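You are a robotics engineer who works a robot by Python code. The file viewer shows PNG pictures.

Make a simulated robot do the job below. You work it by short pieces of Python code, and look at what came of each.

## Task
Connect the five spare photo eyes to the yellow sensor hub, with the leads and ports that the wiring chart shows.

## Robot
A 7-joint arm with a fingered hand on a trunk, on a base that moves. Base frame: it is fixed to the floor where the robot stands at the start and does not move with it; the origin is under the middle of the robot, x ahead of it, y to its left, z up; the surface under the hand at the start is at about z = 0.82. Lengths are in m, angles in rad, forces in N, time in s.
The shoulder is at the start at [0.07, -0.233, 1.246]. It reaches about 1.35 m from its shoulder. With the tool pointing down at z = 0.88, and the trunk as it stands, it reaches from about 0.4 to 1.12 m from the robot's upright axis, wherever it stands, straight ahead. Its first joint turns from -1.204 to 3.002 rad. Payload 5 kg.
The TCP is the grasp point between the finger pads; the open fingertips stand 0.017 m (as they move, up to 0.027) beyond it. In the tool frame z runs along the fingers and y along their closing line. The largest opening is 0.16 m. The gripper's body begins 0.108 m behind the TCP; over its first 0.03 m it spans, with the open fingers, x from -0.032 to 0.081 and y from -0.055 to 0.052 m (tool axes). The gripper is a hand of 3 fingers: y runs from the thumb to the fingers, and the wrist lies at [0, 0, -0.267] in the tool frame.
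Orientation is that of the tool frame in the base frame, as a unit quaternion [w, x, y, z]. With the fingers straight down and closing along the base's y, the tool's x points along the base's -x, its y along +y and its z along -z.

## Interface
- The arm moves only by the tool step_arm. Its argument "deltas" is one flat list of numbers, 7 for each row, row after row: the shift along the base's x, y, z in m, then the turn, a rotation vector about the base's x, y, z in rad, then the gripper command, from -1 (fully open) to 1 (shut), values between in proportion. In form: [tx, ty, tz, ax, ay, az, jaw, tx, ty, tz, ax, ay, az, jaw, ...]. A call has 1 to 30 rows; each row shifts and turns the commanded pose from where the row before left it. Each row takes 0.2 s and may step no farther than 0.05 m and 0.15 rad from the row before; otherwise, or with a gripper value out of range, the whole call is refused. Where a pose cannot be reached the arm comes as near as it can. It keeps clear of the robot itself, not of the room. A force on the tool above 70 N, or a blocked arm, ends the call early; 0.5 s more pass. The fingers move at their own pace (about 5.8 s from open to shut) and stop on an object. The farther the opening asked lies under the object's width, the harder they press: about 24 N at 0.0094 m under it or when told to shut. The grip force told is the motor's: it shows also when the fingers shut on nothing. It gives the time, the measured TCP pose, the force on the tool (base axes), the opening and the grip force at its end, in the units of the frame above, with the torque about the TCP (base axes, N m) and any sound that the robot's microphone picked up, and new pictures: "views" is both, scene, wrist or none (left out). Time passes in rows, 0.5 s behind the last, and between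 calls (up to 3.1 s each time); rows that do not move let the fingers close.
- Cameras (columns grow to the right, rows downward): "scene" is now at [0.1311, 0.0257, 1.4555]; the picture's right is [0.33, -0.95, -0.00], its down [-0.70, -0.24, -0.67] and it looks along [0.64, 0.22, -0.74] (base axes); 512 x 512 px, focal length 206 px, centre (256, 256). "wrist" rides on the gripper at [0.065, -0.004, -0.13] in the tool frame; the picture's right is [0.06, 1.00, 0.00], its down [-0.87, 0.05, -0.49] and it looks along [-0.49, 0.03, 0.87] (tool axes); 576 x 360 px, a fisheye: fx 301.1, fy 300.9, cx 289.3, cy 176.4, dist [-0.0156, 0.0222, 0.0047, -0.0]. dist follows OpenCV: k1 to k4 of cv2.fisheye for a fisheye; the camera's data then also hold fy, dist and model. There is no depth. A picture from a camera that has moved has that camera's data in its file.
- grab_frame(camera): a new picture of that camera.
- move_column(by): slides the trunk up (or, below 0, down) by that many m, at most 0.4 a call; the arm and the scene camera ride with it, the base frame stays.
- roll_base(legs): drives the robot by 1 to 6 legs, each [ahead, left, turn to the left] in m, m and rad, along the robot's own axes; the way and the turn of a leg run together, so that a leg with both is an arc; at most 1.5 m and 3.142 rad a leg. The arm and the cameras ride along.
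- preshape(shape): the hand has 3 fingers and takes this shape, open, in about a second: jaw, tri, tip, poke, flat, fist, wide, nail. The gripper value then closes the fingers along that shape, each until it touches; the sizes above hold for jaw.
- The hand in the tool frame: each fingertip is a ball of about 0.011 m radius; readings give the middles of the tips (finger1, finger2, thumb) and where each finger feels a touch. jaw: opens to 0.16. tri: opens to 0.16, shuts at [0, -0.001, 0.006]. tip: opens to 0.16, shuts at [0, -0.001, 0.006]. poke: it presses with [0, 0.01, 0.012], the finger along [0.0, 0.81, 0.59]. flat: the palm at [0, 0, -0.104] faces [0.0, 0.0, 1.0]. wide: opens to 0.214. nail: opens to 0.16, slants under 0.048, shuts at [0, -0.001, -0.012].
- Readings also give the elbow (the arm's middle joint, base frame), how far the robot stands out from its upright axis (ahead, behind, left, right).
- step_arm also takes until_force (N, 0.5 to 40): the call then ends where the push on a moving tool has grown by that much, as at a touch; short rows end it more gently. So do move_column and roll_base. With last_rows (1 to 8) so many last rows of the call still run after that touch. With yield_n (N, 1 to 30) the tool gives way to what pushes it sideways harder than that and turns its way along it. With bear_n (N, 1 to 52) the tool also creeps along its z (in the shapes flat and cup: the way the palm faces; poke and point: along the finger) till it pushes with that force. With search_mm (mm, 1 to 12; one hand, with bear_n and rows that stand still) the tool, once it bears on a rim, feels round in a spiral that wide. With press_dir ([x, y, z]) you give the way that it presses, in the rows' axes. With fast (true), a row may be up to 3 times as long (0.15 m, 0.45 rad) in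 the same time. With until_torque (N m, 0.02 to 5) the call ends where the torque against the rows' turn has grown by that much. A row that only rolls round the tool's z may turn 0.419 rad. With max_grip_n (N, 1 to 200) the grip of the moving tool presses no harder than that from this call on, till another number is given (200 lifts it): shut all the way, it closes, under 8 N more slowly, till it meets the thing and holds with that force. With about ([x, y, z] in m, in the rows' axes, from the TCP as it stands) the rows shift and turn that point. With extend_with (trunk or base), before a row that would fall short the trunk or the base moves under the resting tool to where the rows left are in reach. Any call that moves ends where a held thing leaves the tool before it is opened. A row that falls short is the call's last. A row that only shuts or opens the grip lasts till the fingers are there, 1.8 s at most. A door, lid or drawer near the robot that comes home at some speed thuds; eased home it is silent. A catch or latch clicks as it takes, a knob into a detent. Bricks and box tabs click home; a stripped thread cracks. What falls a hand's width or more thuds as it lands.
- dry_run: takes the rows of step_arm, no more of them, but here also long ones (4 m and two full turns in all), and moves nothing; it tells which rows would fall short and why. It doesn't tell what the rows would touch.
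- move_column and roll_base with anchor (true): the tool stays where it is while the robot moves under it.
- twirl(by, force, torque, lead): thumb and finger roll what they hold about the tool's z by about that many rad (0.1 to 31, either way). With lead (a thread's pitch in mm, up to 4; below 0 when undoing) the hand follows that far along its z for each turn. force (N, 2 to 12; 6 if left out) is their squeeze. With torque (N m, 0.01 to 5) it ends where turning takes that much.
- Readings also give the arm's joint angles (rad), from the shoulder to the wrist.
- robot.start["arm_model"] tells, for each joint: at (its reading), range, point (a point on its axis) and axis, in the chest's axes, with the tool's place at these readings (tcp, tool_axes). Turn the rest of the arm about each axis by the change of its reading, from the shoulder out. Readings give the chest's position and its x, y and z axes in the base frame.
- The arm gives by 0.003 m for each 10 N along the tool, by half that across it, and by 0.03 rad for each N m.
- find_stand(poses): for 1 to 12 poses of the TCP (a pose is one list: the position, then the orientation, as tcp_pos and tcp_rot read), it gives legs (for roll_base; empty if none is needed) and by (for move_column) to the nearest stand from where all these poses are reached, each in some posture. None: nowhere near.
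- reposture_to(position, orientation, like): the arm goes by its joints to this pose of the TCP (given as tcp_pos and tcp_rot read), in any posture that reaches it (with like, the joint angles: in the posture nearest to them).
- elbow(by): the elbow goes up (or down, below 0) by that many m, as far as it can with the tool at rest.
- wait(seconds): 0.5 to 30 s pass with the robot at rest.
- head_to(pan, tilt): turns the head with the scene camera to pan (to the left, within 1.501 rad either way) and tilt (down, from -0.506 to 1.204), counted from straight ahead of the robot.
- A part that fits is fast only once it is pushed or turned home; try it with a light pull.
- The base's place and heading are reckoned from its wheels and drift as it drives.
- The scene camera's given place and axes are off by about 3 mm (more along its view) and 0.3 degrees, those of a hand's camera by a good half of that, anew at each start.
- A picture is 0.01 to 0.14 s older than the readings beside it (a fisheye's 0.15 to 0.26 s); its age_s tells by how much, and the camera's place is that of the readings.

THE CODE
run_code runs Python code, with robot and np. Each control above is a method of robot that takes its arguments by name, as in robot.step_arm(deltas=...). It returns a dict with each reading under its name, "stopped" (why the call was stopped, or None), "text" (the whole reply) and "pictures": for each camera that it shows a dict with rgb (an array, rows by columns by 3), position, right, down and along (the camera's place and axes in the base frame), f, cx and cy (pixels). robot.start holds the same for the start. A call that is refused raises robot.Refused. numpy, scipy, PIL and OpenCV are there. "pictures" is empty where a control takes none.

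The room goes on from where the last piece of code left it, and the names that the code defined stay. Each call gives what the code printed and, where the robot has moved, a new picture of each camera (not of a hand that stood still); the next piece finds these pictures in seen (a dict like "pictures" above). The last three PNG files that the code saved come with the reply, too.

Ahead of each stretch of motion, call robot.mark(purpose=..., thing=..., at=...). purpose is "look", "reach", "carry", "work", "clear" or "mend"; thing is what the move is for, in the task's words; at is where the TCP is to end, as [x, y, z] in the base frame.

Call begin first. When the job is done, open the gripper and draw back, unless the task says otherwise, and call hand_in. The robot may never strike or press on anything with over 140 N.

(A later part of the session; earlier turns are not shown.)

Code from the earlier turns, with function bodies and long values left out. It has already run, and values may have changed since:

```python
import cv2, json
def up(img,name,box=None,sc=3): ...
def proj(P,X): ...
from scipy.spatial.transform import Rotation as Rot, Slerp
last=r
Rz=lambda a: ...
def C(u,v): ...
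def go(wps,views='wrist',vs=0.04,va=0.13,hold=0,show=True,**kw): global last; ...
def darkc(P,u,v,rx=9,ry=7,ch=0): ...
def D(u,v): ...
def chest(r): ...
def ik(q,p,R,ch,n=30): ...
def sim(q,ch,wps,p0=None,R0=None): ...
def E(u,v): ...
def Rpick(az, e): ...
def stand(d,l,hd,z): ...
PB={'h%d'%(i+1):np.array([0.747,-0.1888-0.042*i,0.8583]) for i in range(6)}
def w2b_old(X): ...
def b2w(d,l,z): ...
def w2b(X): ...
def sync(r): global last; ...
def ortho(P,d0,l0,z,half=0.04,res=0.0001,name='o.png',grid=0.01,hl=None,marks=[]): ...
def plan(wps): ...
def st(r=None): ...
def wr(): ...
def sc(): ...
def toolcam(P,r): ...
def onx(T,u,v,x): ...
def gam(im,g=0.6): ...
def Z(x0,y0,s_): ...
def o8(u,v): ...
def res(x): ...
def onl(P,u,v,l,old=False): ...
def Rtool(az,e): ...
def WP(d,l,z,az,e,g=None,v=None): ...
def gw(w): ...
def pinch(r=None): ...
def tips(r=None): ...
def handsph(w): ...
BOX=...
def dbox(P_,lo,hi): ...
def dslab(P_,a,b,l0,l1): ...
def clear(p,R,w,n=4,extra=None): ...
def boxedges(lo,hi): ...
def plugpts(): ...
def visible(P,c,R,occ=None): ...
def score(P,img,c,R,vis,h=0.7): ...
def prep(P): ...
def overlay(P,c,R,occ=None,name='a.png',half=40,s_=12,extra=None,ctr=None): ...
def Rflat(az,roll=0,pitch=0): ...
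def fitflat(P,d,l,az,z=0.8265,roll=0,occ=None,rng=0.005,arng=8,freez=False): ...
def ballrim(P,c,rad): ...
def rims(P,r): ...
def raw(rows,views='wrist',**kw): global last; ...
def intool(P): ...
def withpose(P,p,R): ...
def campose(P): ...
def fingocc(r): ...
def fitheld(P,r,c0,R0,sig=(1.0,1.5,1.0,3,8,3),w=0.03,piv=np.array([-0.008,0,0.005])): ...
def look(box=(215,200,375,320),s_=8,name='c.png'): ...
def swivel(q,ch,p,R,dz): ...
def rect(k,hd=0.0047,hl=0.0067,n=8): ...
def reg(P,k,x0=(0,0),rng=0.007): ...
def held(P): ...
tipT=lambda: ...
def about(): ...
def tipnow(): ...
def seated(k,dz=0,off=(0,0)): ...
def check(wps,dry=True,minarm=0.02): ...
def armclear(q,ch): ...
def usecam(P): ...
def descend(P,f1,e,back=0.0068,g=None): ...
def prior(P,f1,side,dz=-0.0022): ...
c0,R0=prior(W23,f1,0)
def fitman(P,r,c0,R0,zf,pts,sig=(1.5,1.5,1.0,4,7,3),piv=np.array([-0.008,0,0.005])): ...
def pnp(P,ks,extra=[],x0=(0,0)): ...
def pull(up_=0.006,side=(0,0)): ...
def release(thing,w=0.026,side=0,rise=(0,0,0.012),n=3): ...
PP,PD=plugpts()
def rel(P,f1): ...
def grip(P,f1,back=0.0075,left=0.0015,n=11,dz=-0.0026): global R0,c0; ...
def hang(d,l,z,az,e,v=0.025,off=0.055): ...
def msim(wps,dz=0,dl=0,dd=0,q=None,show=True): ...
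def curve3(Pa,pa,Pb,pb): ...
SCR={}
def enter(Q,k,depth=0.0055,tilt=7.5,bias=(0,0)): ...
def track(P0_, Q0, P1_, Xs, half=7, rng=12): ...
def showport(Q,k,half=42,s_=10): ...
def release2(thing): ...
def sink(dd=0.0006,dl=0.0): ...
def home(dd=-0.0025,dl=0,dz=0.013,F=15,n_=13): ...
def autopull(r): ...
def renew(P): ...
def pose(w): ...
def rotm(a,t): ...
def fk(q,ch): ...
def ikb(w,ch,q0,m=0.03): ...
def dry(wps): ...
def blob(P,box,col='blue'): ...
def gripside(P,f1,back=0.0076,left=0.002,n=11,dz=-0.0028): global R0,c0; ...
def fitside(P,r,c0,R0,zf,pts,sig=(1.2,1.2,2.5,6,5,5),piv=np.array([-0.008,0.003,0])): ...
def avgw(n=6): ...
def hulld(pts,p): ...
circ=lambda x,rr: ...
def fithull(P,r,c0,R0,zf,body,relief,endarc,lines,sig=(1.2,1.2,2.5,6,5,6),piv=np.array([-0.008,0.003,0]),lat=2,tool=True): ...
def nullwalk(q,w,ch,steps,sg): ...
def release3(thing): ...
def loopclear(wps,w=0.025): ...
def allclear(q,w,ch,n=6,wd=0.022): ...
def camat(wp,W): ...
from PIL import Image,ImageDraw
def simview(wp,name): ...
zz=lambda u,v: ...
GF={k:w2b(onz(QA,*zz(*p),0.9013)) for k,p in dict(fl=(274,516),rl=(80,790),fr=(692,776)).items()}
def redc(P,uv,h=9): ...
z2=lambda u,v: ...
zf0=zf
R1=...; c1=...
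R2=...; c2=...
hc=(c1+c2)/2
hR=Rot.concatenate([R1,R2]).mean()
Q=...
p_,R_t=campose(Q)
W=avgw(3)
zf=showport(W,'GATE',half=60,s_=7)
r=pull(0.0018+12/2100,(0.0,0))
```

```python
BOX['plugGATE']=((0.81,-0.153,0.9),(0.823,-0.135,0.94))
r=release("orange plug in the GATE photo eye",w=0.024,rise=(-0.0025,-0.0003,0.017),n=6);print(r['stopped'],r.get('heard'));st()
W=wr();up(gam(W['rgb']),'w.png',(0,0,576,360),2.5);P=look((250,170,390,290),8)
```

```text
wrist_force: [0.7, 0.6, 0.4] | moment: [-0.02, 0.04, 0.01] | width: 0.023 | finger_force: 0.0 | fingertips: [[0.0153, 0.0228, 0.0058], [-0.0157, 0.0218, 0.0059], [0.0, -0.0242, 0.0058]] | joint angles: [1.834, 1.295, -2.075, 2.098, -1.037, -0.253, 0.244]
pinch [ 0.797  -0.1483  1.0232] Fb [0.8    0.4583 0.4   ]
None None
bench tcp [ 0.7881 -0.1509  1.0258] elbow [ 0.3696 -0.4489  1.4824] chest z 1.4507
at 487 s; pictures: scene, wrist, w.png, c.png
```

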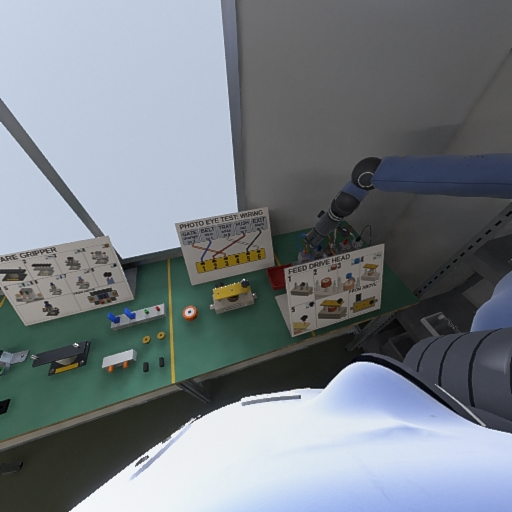

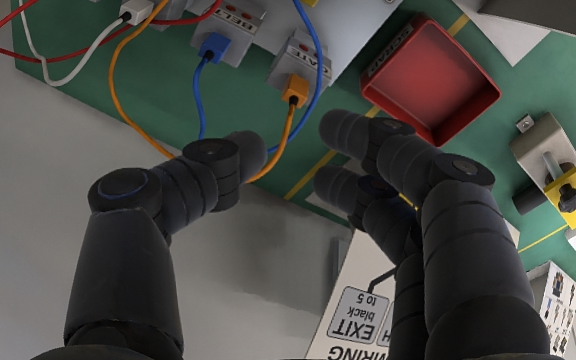

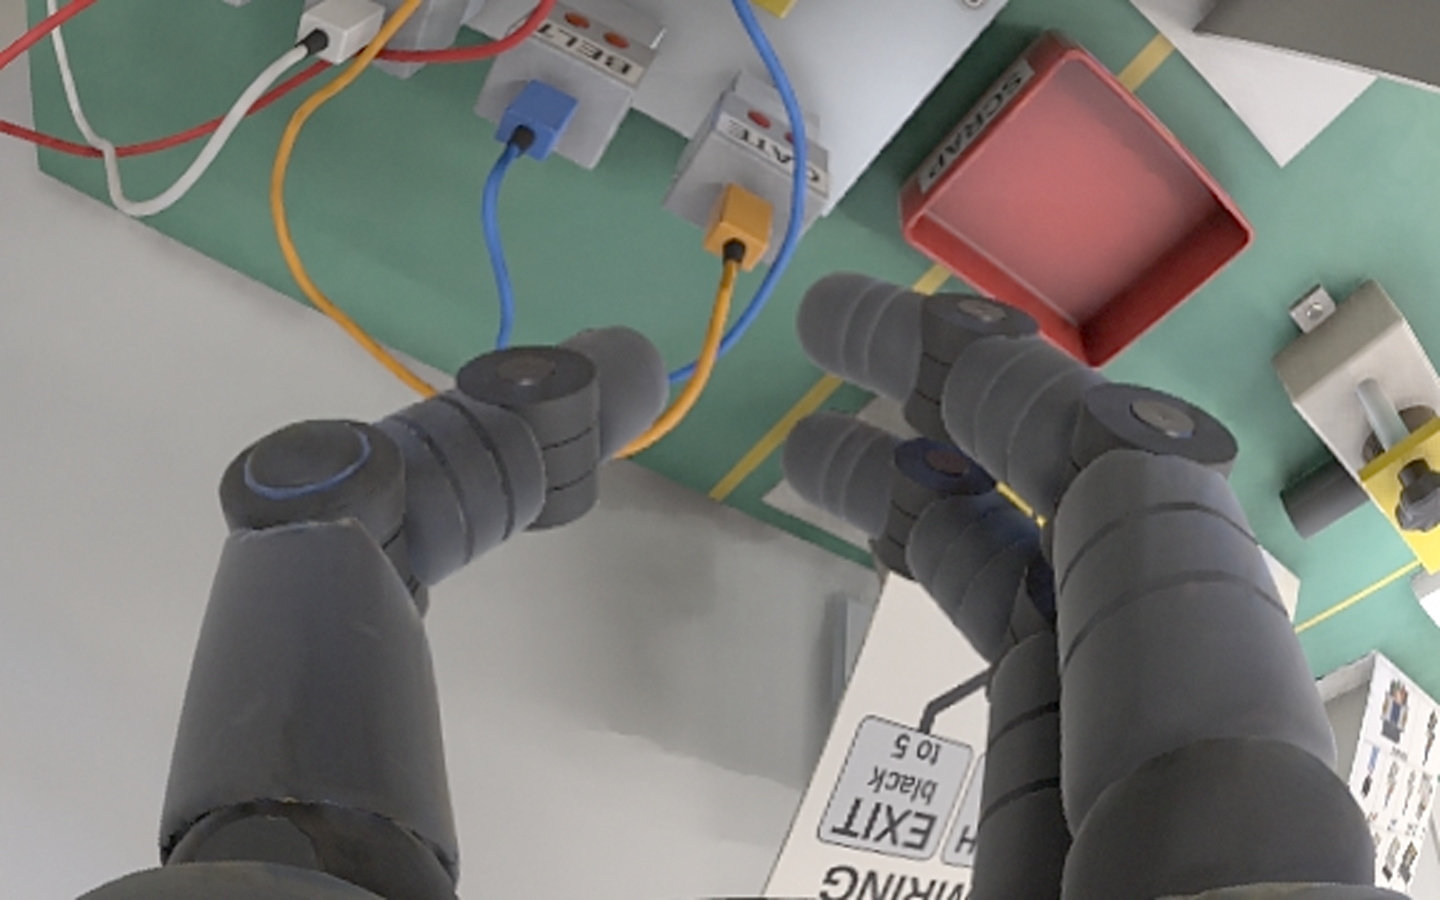

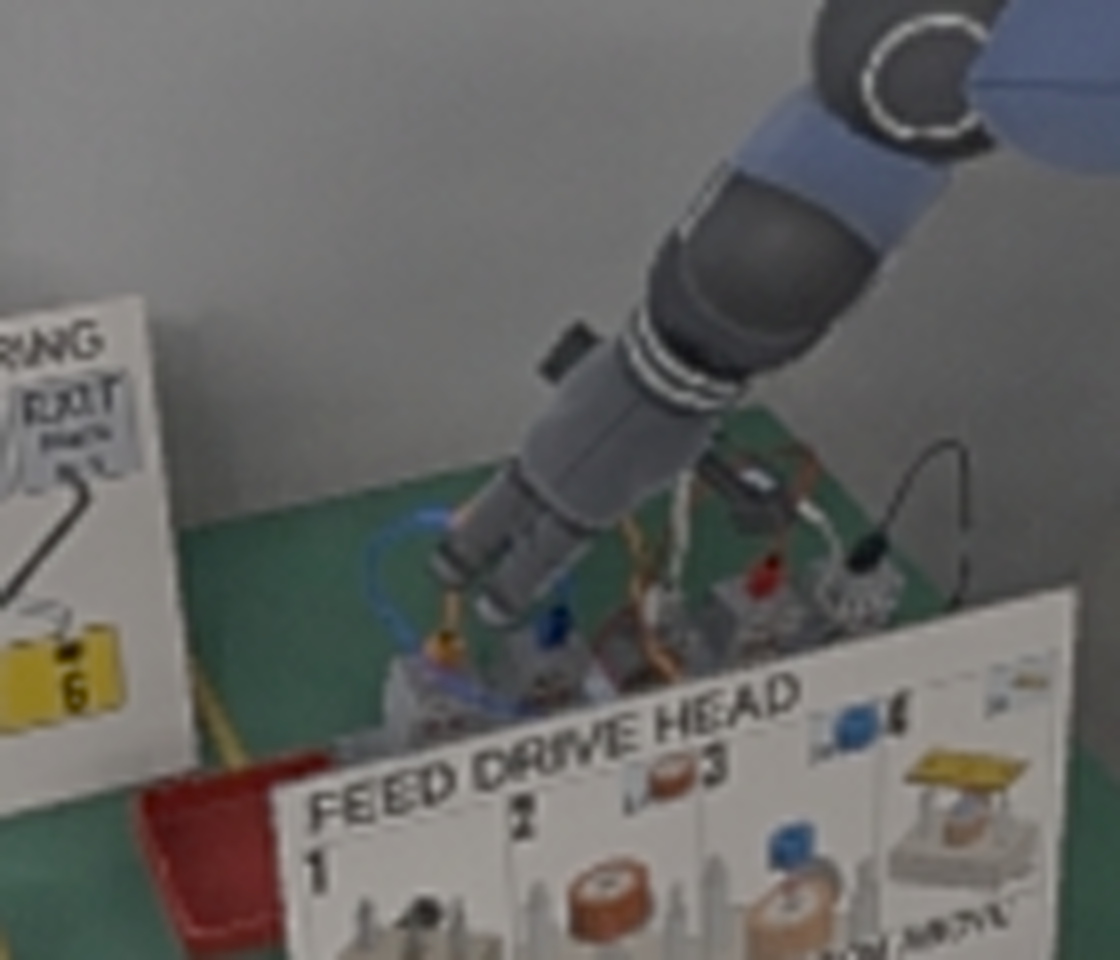

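```python
fin=[WP(0.785,-0.18,1.085,184,98,gw(0.07)),WP(0.76,-0.25,1.14,182,82,-1)]
Qs=camat(fin[-1],W);print({k:np.round(proj(Qs,b2w(*PB[k]))[0]) for k in PB})
ok=check(fin);print(ok);loopclear(fin,0.16);msim(fin)
```

```text
{'h1': array([317., 110.]), 'h2': array([292.,  97.]), 'h3': array([265.,  83.]), 'h4': array([239.,  70.]), 'h5': array([212.,  57.]), 'h6': array([186.,  46.]), 'GATE': array([325., 174.]), 'BELT': array([277., 151.]), 'TRAY': array([226., 126.]), 'PUSH': array([176., 102.]), 'EXIT': array([129.,  80.])}
clear [(0.0646, 'board', 11), (0.0867, 'plugBELT', 0), (0.0898, 'plugGATE', 20), (0.1021, 'rack', 42), (0.1182, 'plugTRAY', 0), (0.1187, 'GATE', 10)] ik 0.0 [ 2.21  1.12 -2.34  1.81 -1.46  0.29  0.15]
every row is in reach
True
{'blue': (0.08, 0, [0.83, -0.21, 0.95], [0.79, -0.16, 1.04]), 'white': (0.072, 0, [0.85, -0.3, 0.99], [0.79, -0.16, 1.04])}
    [ 0.78 -0.18  1.09] 0.0 [ 1.94  1.23 -2.04  2.01 -1.31 -0.03  0.28] [0.24  0.298 0.111]
    [ 0.75 -0.25  1.15] 0.0 [ 2.28  1.09 -2.45  1.82 -1.4   0.32  0.16] [0.312 0.241 0.144]
at 487 s; pictures: scene, wrist
```

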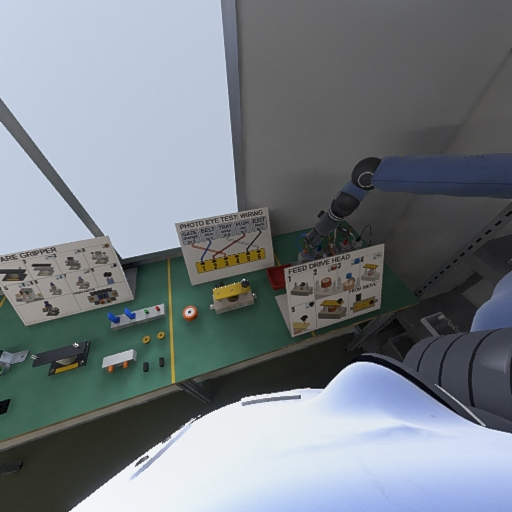

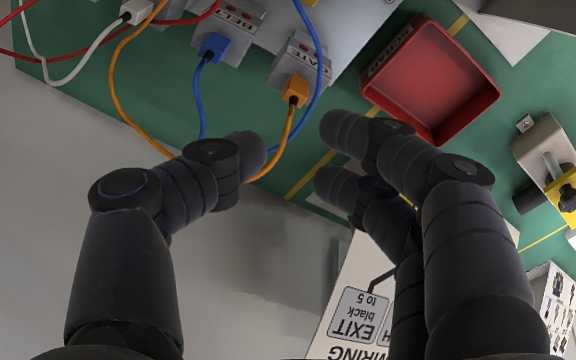

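```python
assert ok
robot.mark(purpose="clear", thing="wired sensor hub and photo eyes", at=list(fin[-1][0]))
fin=[WP(0.785,-0.18,1.085,184,98,-1),WP(0.76,-0.25,1.14,182,82,-1)]
r=go(fin,vs=0.014,va=0.06,hold=2,max_grip_n=200);st()
W=avgw(4);up(gam(W['rgb']),'w.png',(60,0,400,260),5)
P=look((170,195,290,295),10)
```

```text
stop: None | tcp [ 0.7944 -0.1013  1.1465] err [ 0.0007 -0.0015 -0.    ] rerr [0.0053 0.0029 0.005 ] F [0.3, -0.2, 0.1] M [-0.03, -0.01, -0.02] w 0.1586 ff 0.0 q [2.234, 1.127, -2.349, 1.817, -1.466, 0.293, 0.136]
    ['mean force: [-0.53, -0.17, 0.24]', 'fingertips: [[0.0159, 0.0914, 0.006], [-0.015, 0.0908, 0.006], [0.0005, -0.0925, 0.0051]]', 'elbow: [0.4875, -0.3218, 1.5923]', "joints allow a turn about the tool's z of: [2.793, -3.142]"]
bench tcp [ 0.7536 -0.2535  1.1465] elbow [ 0.4108 -0.4126  1.5923] chest z 1.4488
at 490 s; pictures: scene, wrist, w.png, c.png
```

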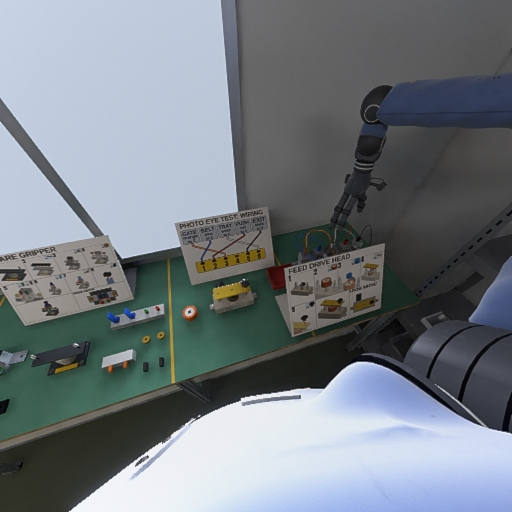

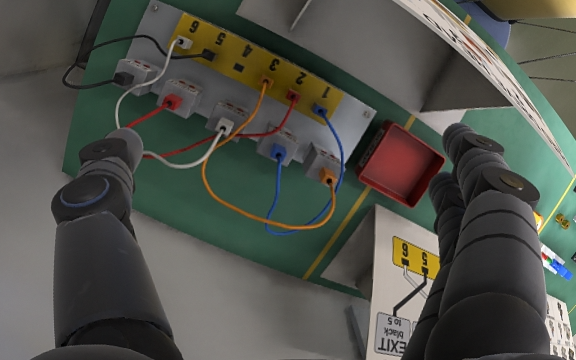

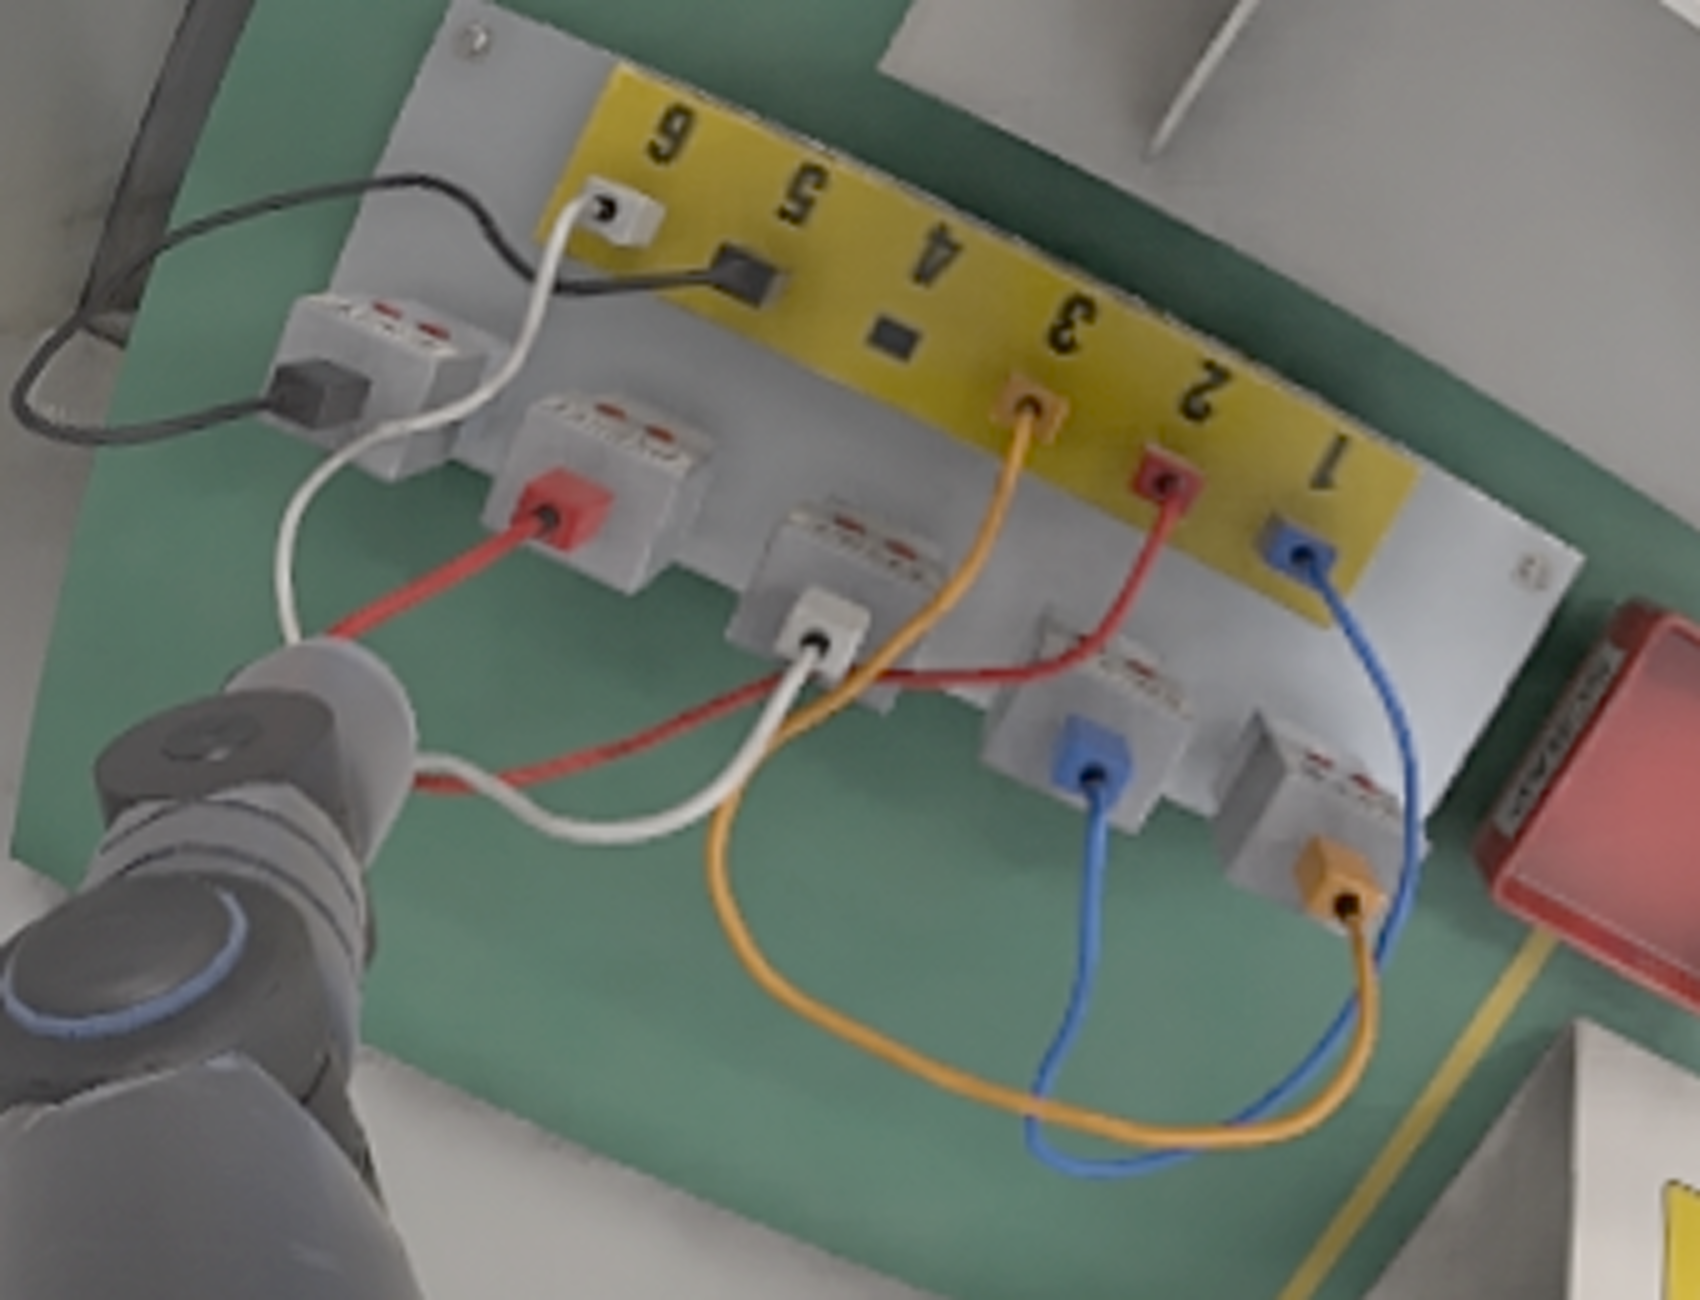

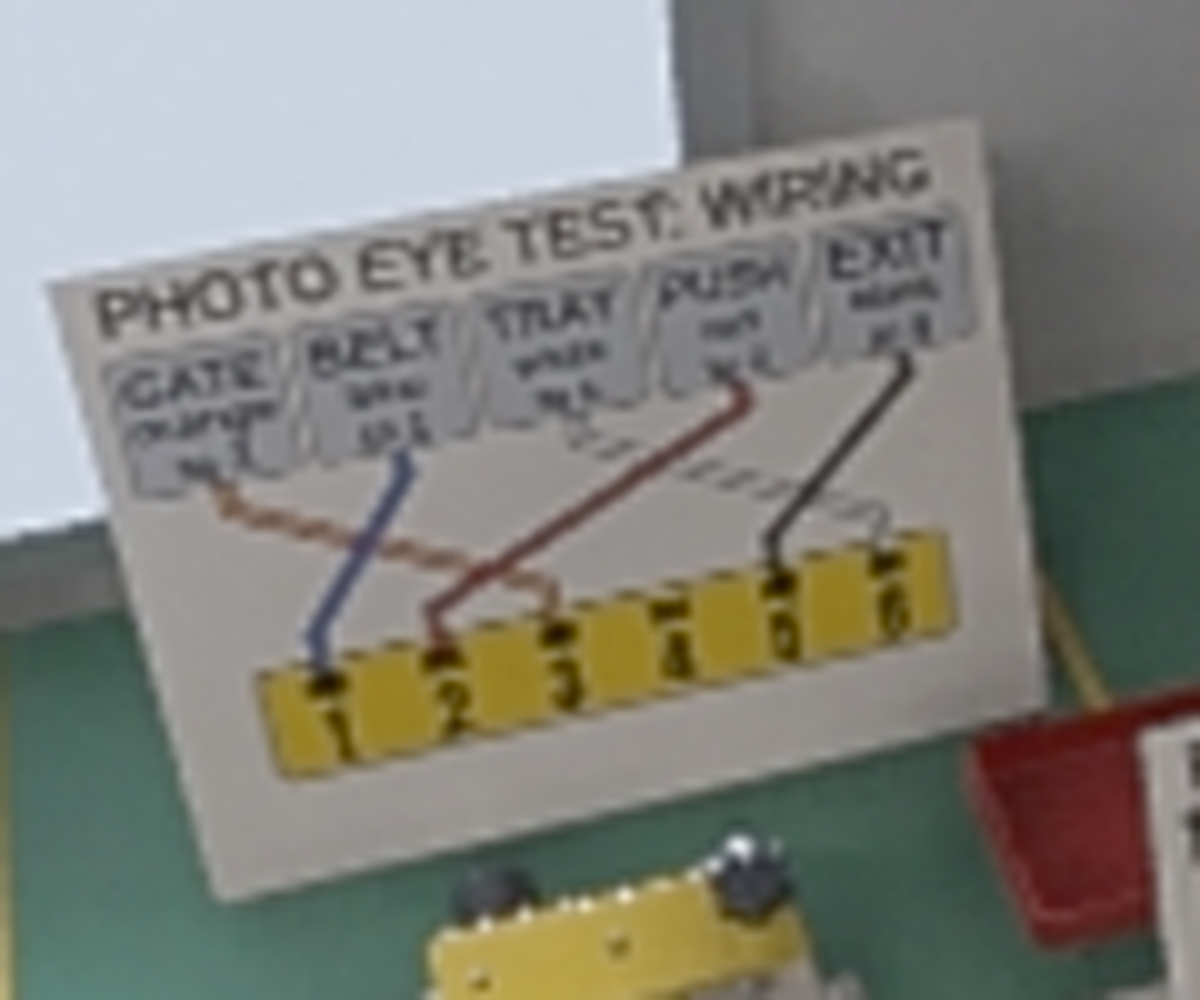

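```python
z5=lambda u,v:np.array([60+u/5-.5,v/5-.5])
Q=pnp(W,['h4'],extra=[(SCR['FL'],z5(1530,570)),(SCR['FR'],z5(474,39))])
tiles=[]
for k in ('h1','h2','h3','h5','h6','GATE','BELT','TRAY','PUSH','EXIT'):
    c,R=seated(k);uv=proj(Q,c)[0];x0,y0=int(uv[0])-16,int(uv[1])-16;s=11
    im=cv2.resize(gam(W['rgb'][y0:y0+32,x0:x0+32]),None,fx=s,fy=s,interpolation=cv2.INTER_CUBIC)
    for u,v in proj(Q,R.apply(PP[visible(Q,c,R,None)&(PP[:,0]<=0.0131)])+c):cv2.circle(im,(int((u-x0+.5)*s),int((v-y0+.5)*s)),1,(0,255,255),-1)
    cv2.putText(im,k,(5,22),0,0.7,(255,255,255),2);tiles.append(im)
Image.fromarray(np.vstack([np.hstack(tiles[:5]),np.hstack(tiles[5:])])).save('a.png')
```

```text
h4 [-0.0028 -0.003   5.6762]
cam shift [0.0021 0.0023 0.0015] rot [ 0.0025 -0.0014 -0.0034] res [ 0.  -0.1 -0.   0.5  0.  -0.2]
at 490 s; pictures: a.png
```

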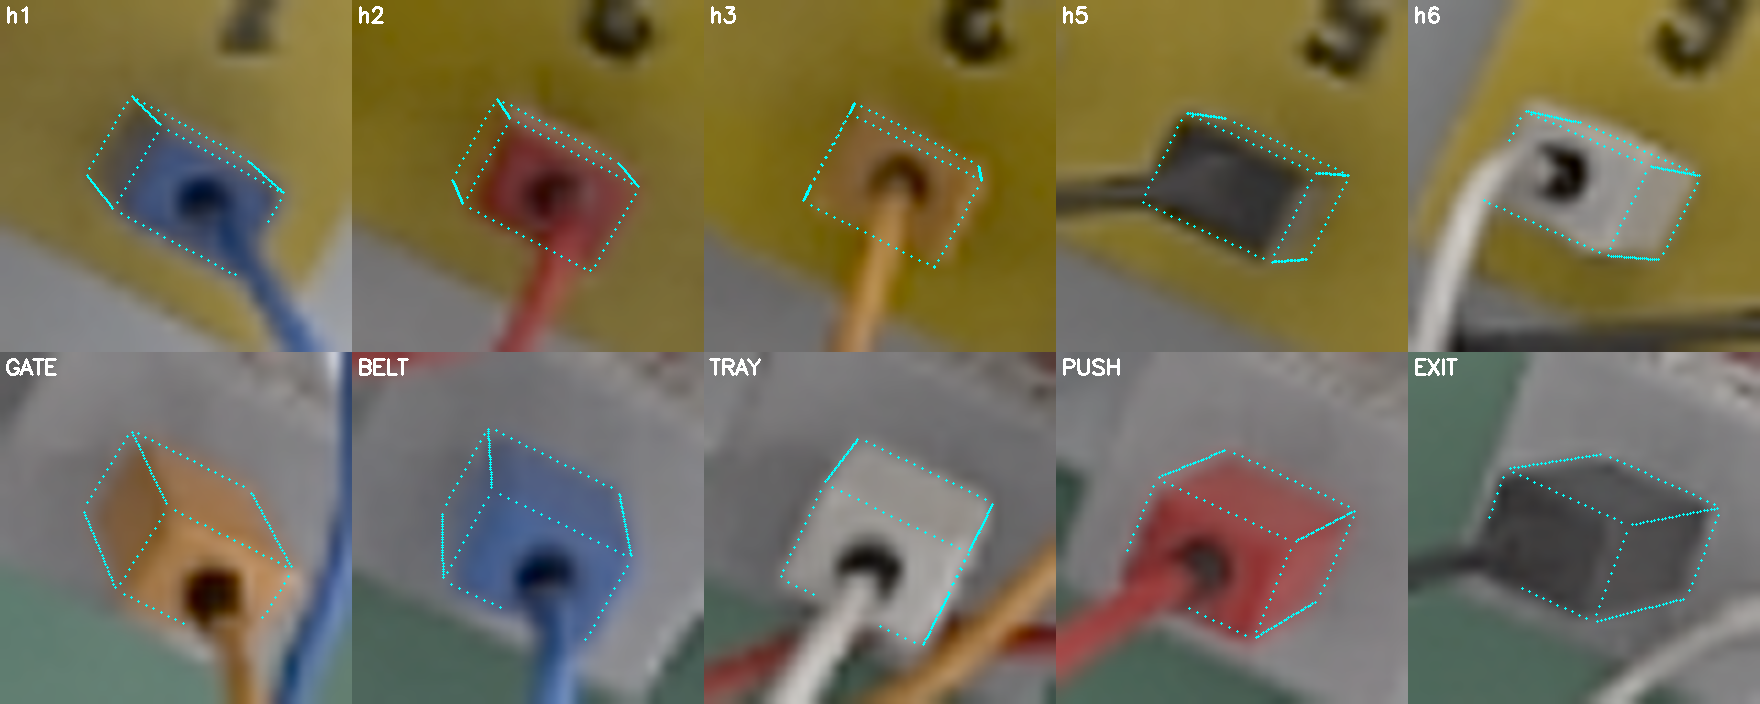

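Request:
hand_in()

```text
Handed in.
```

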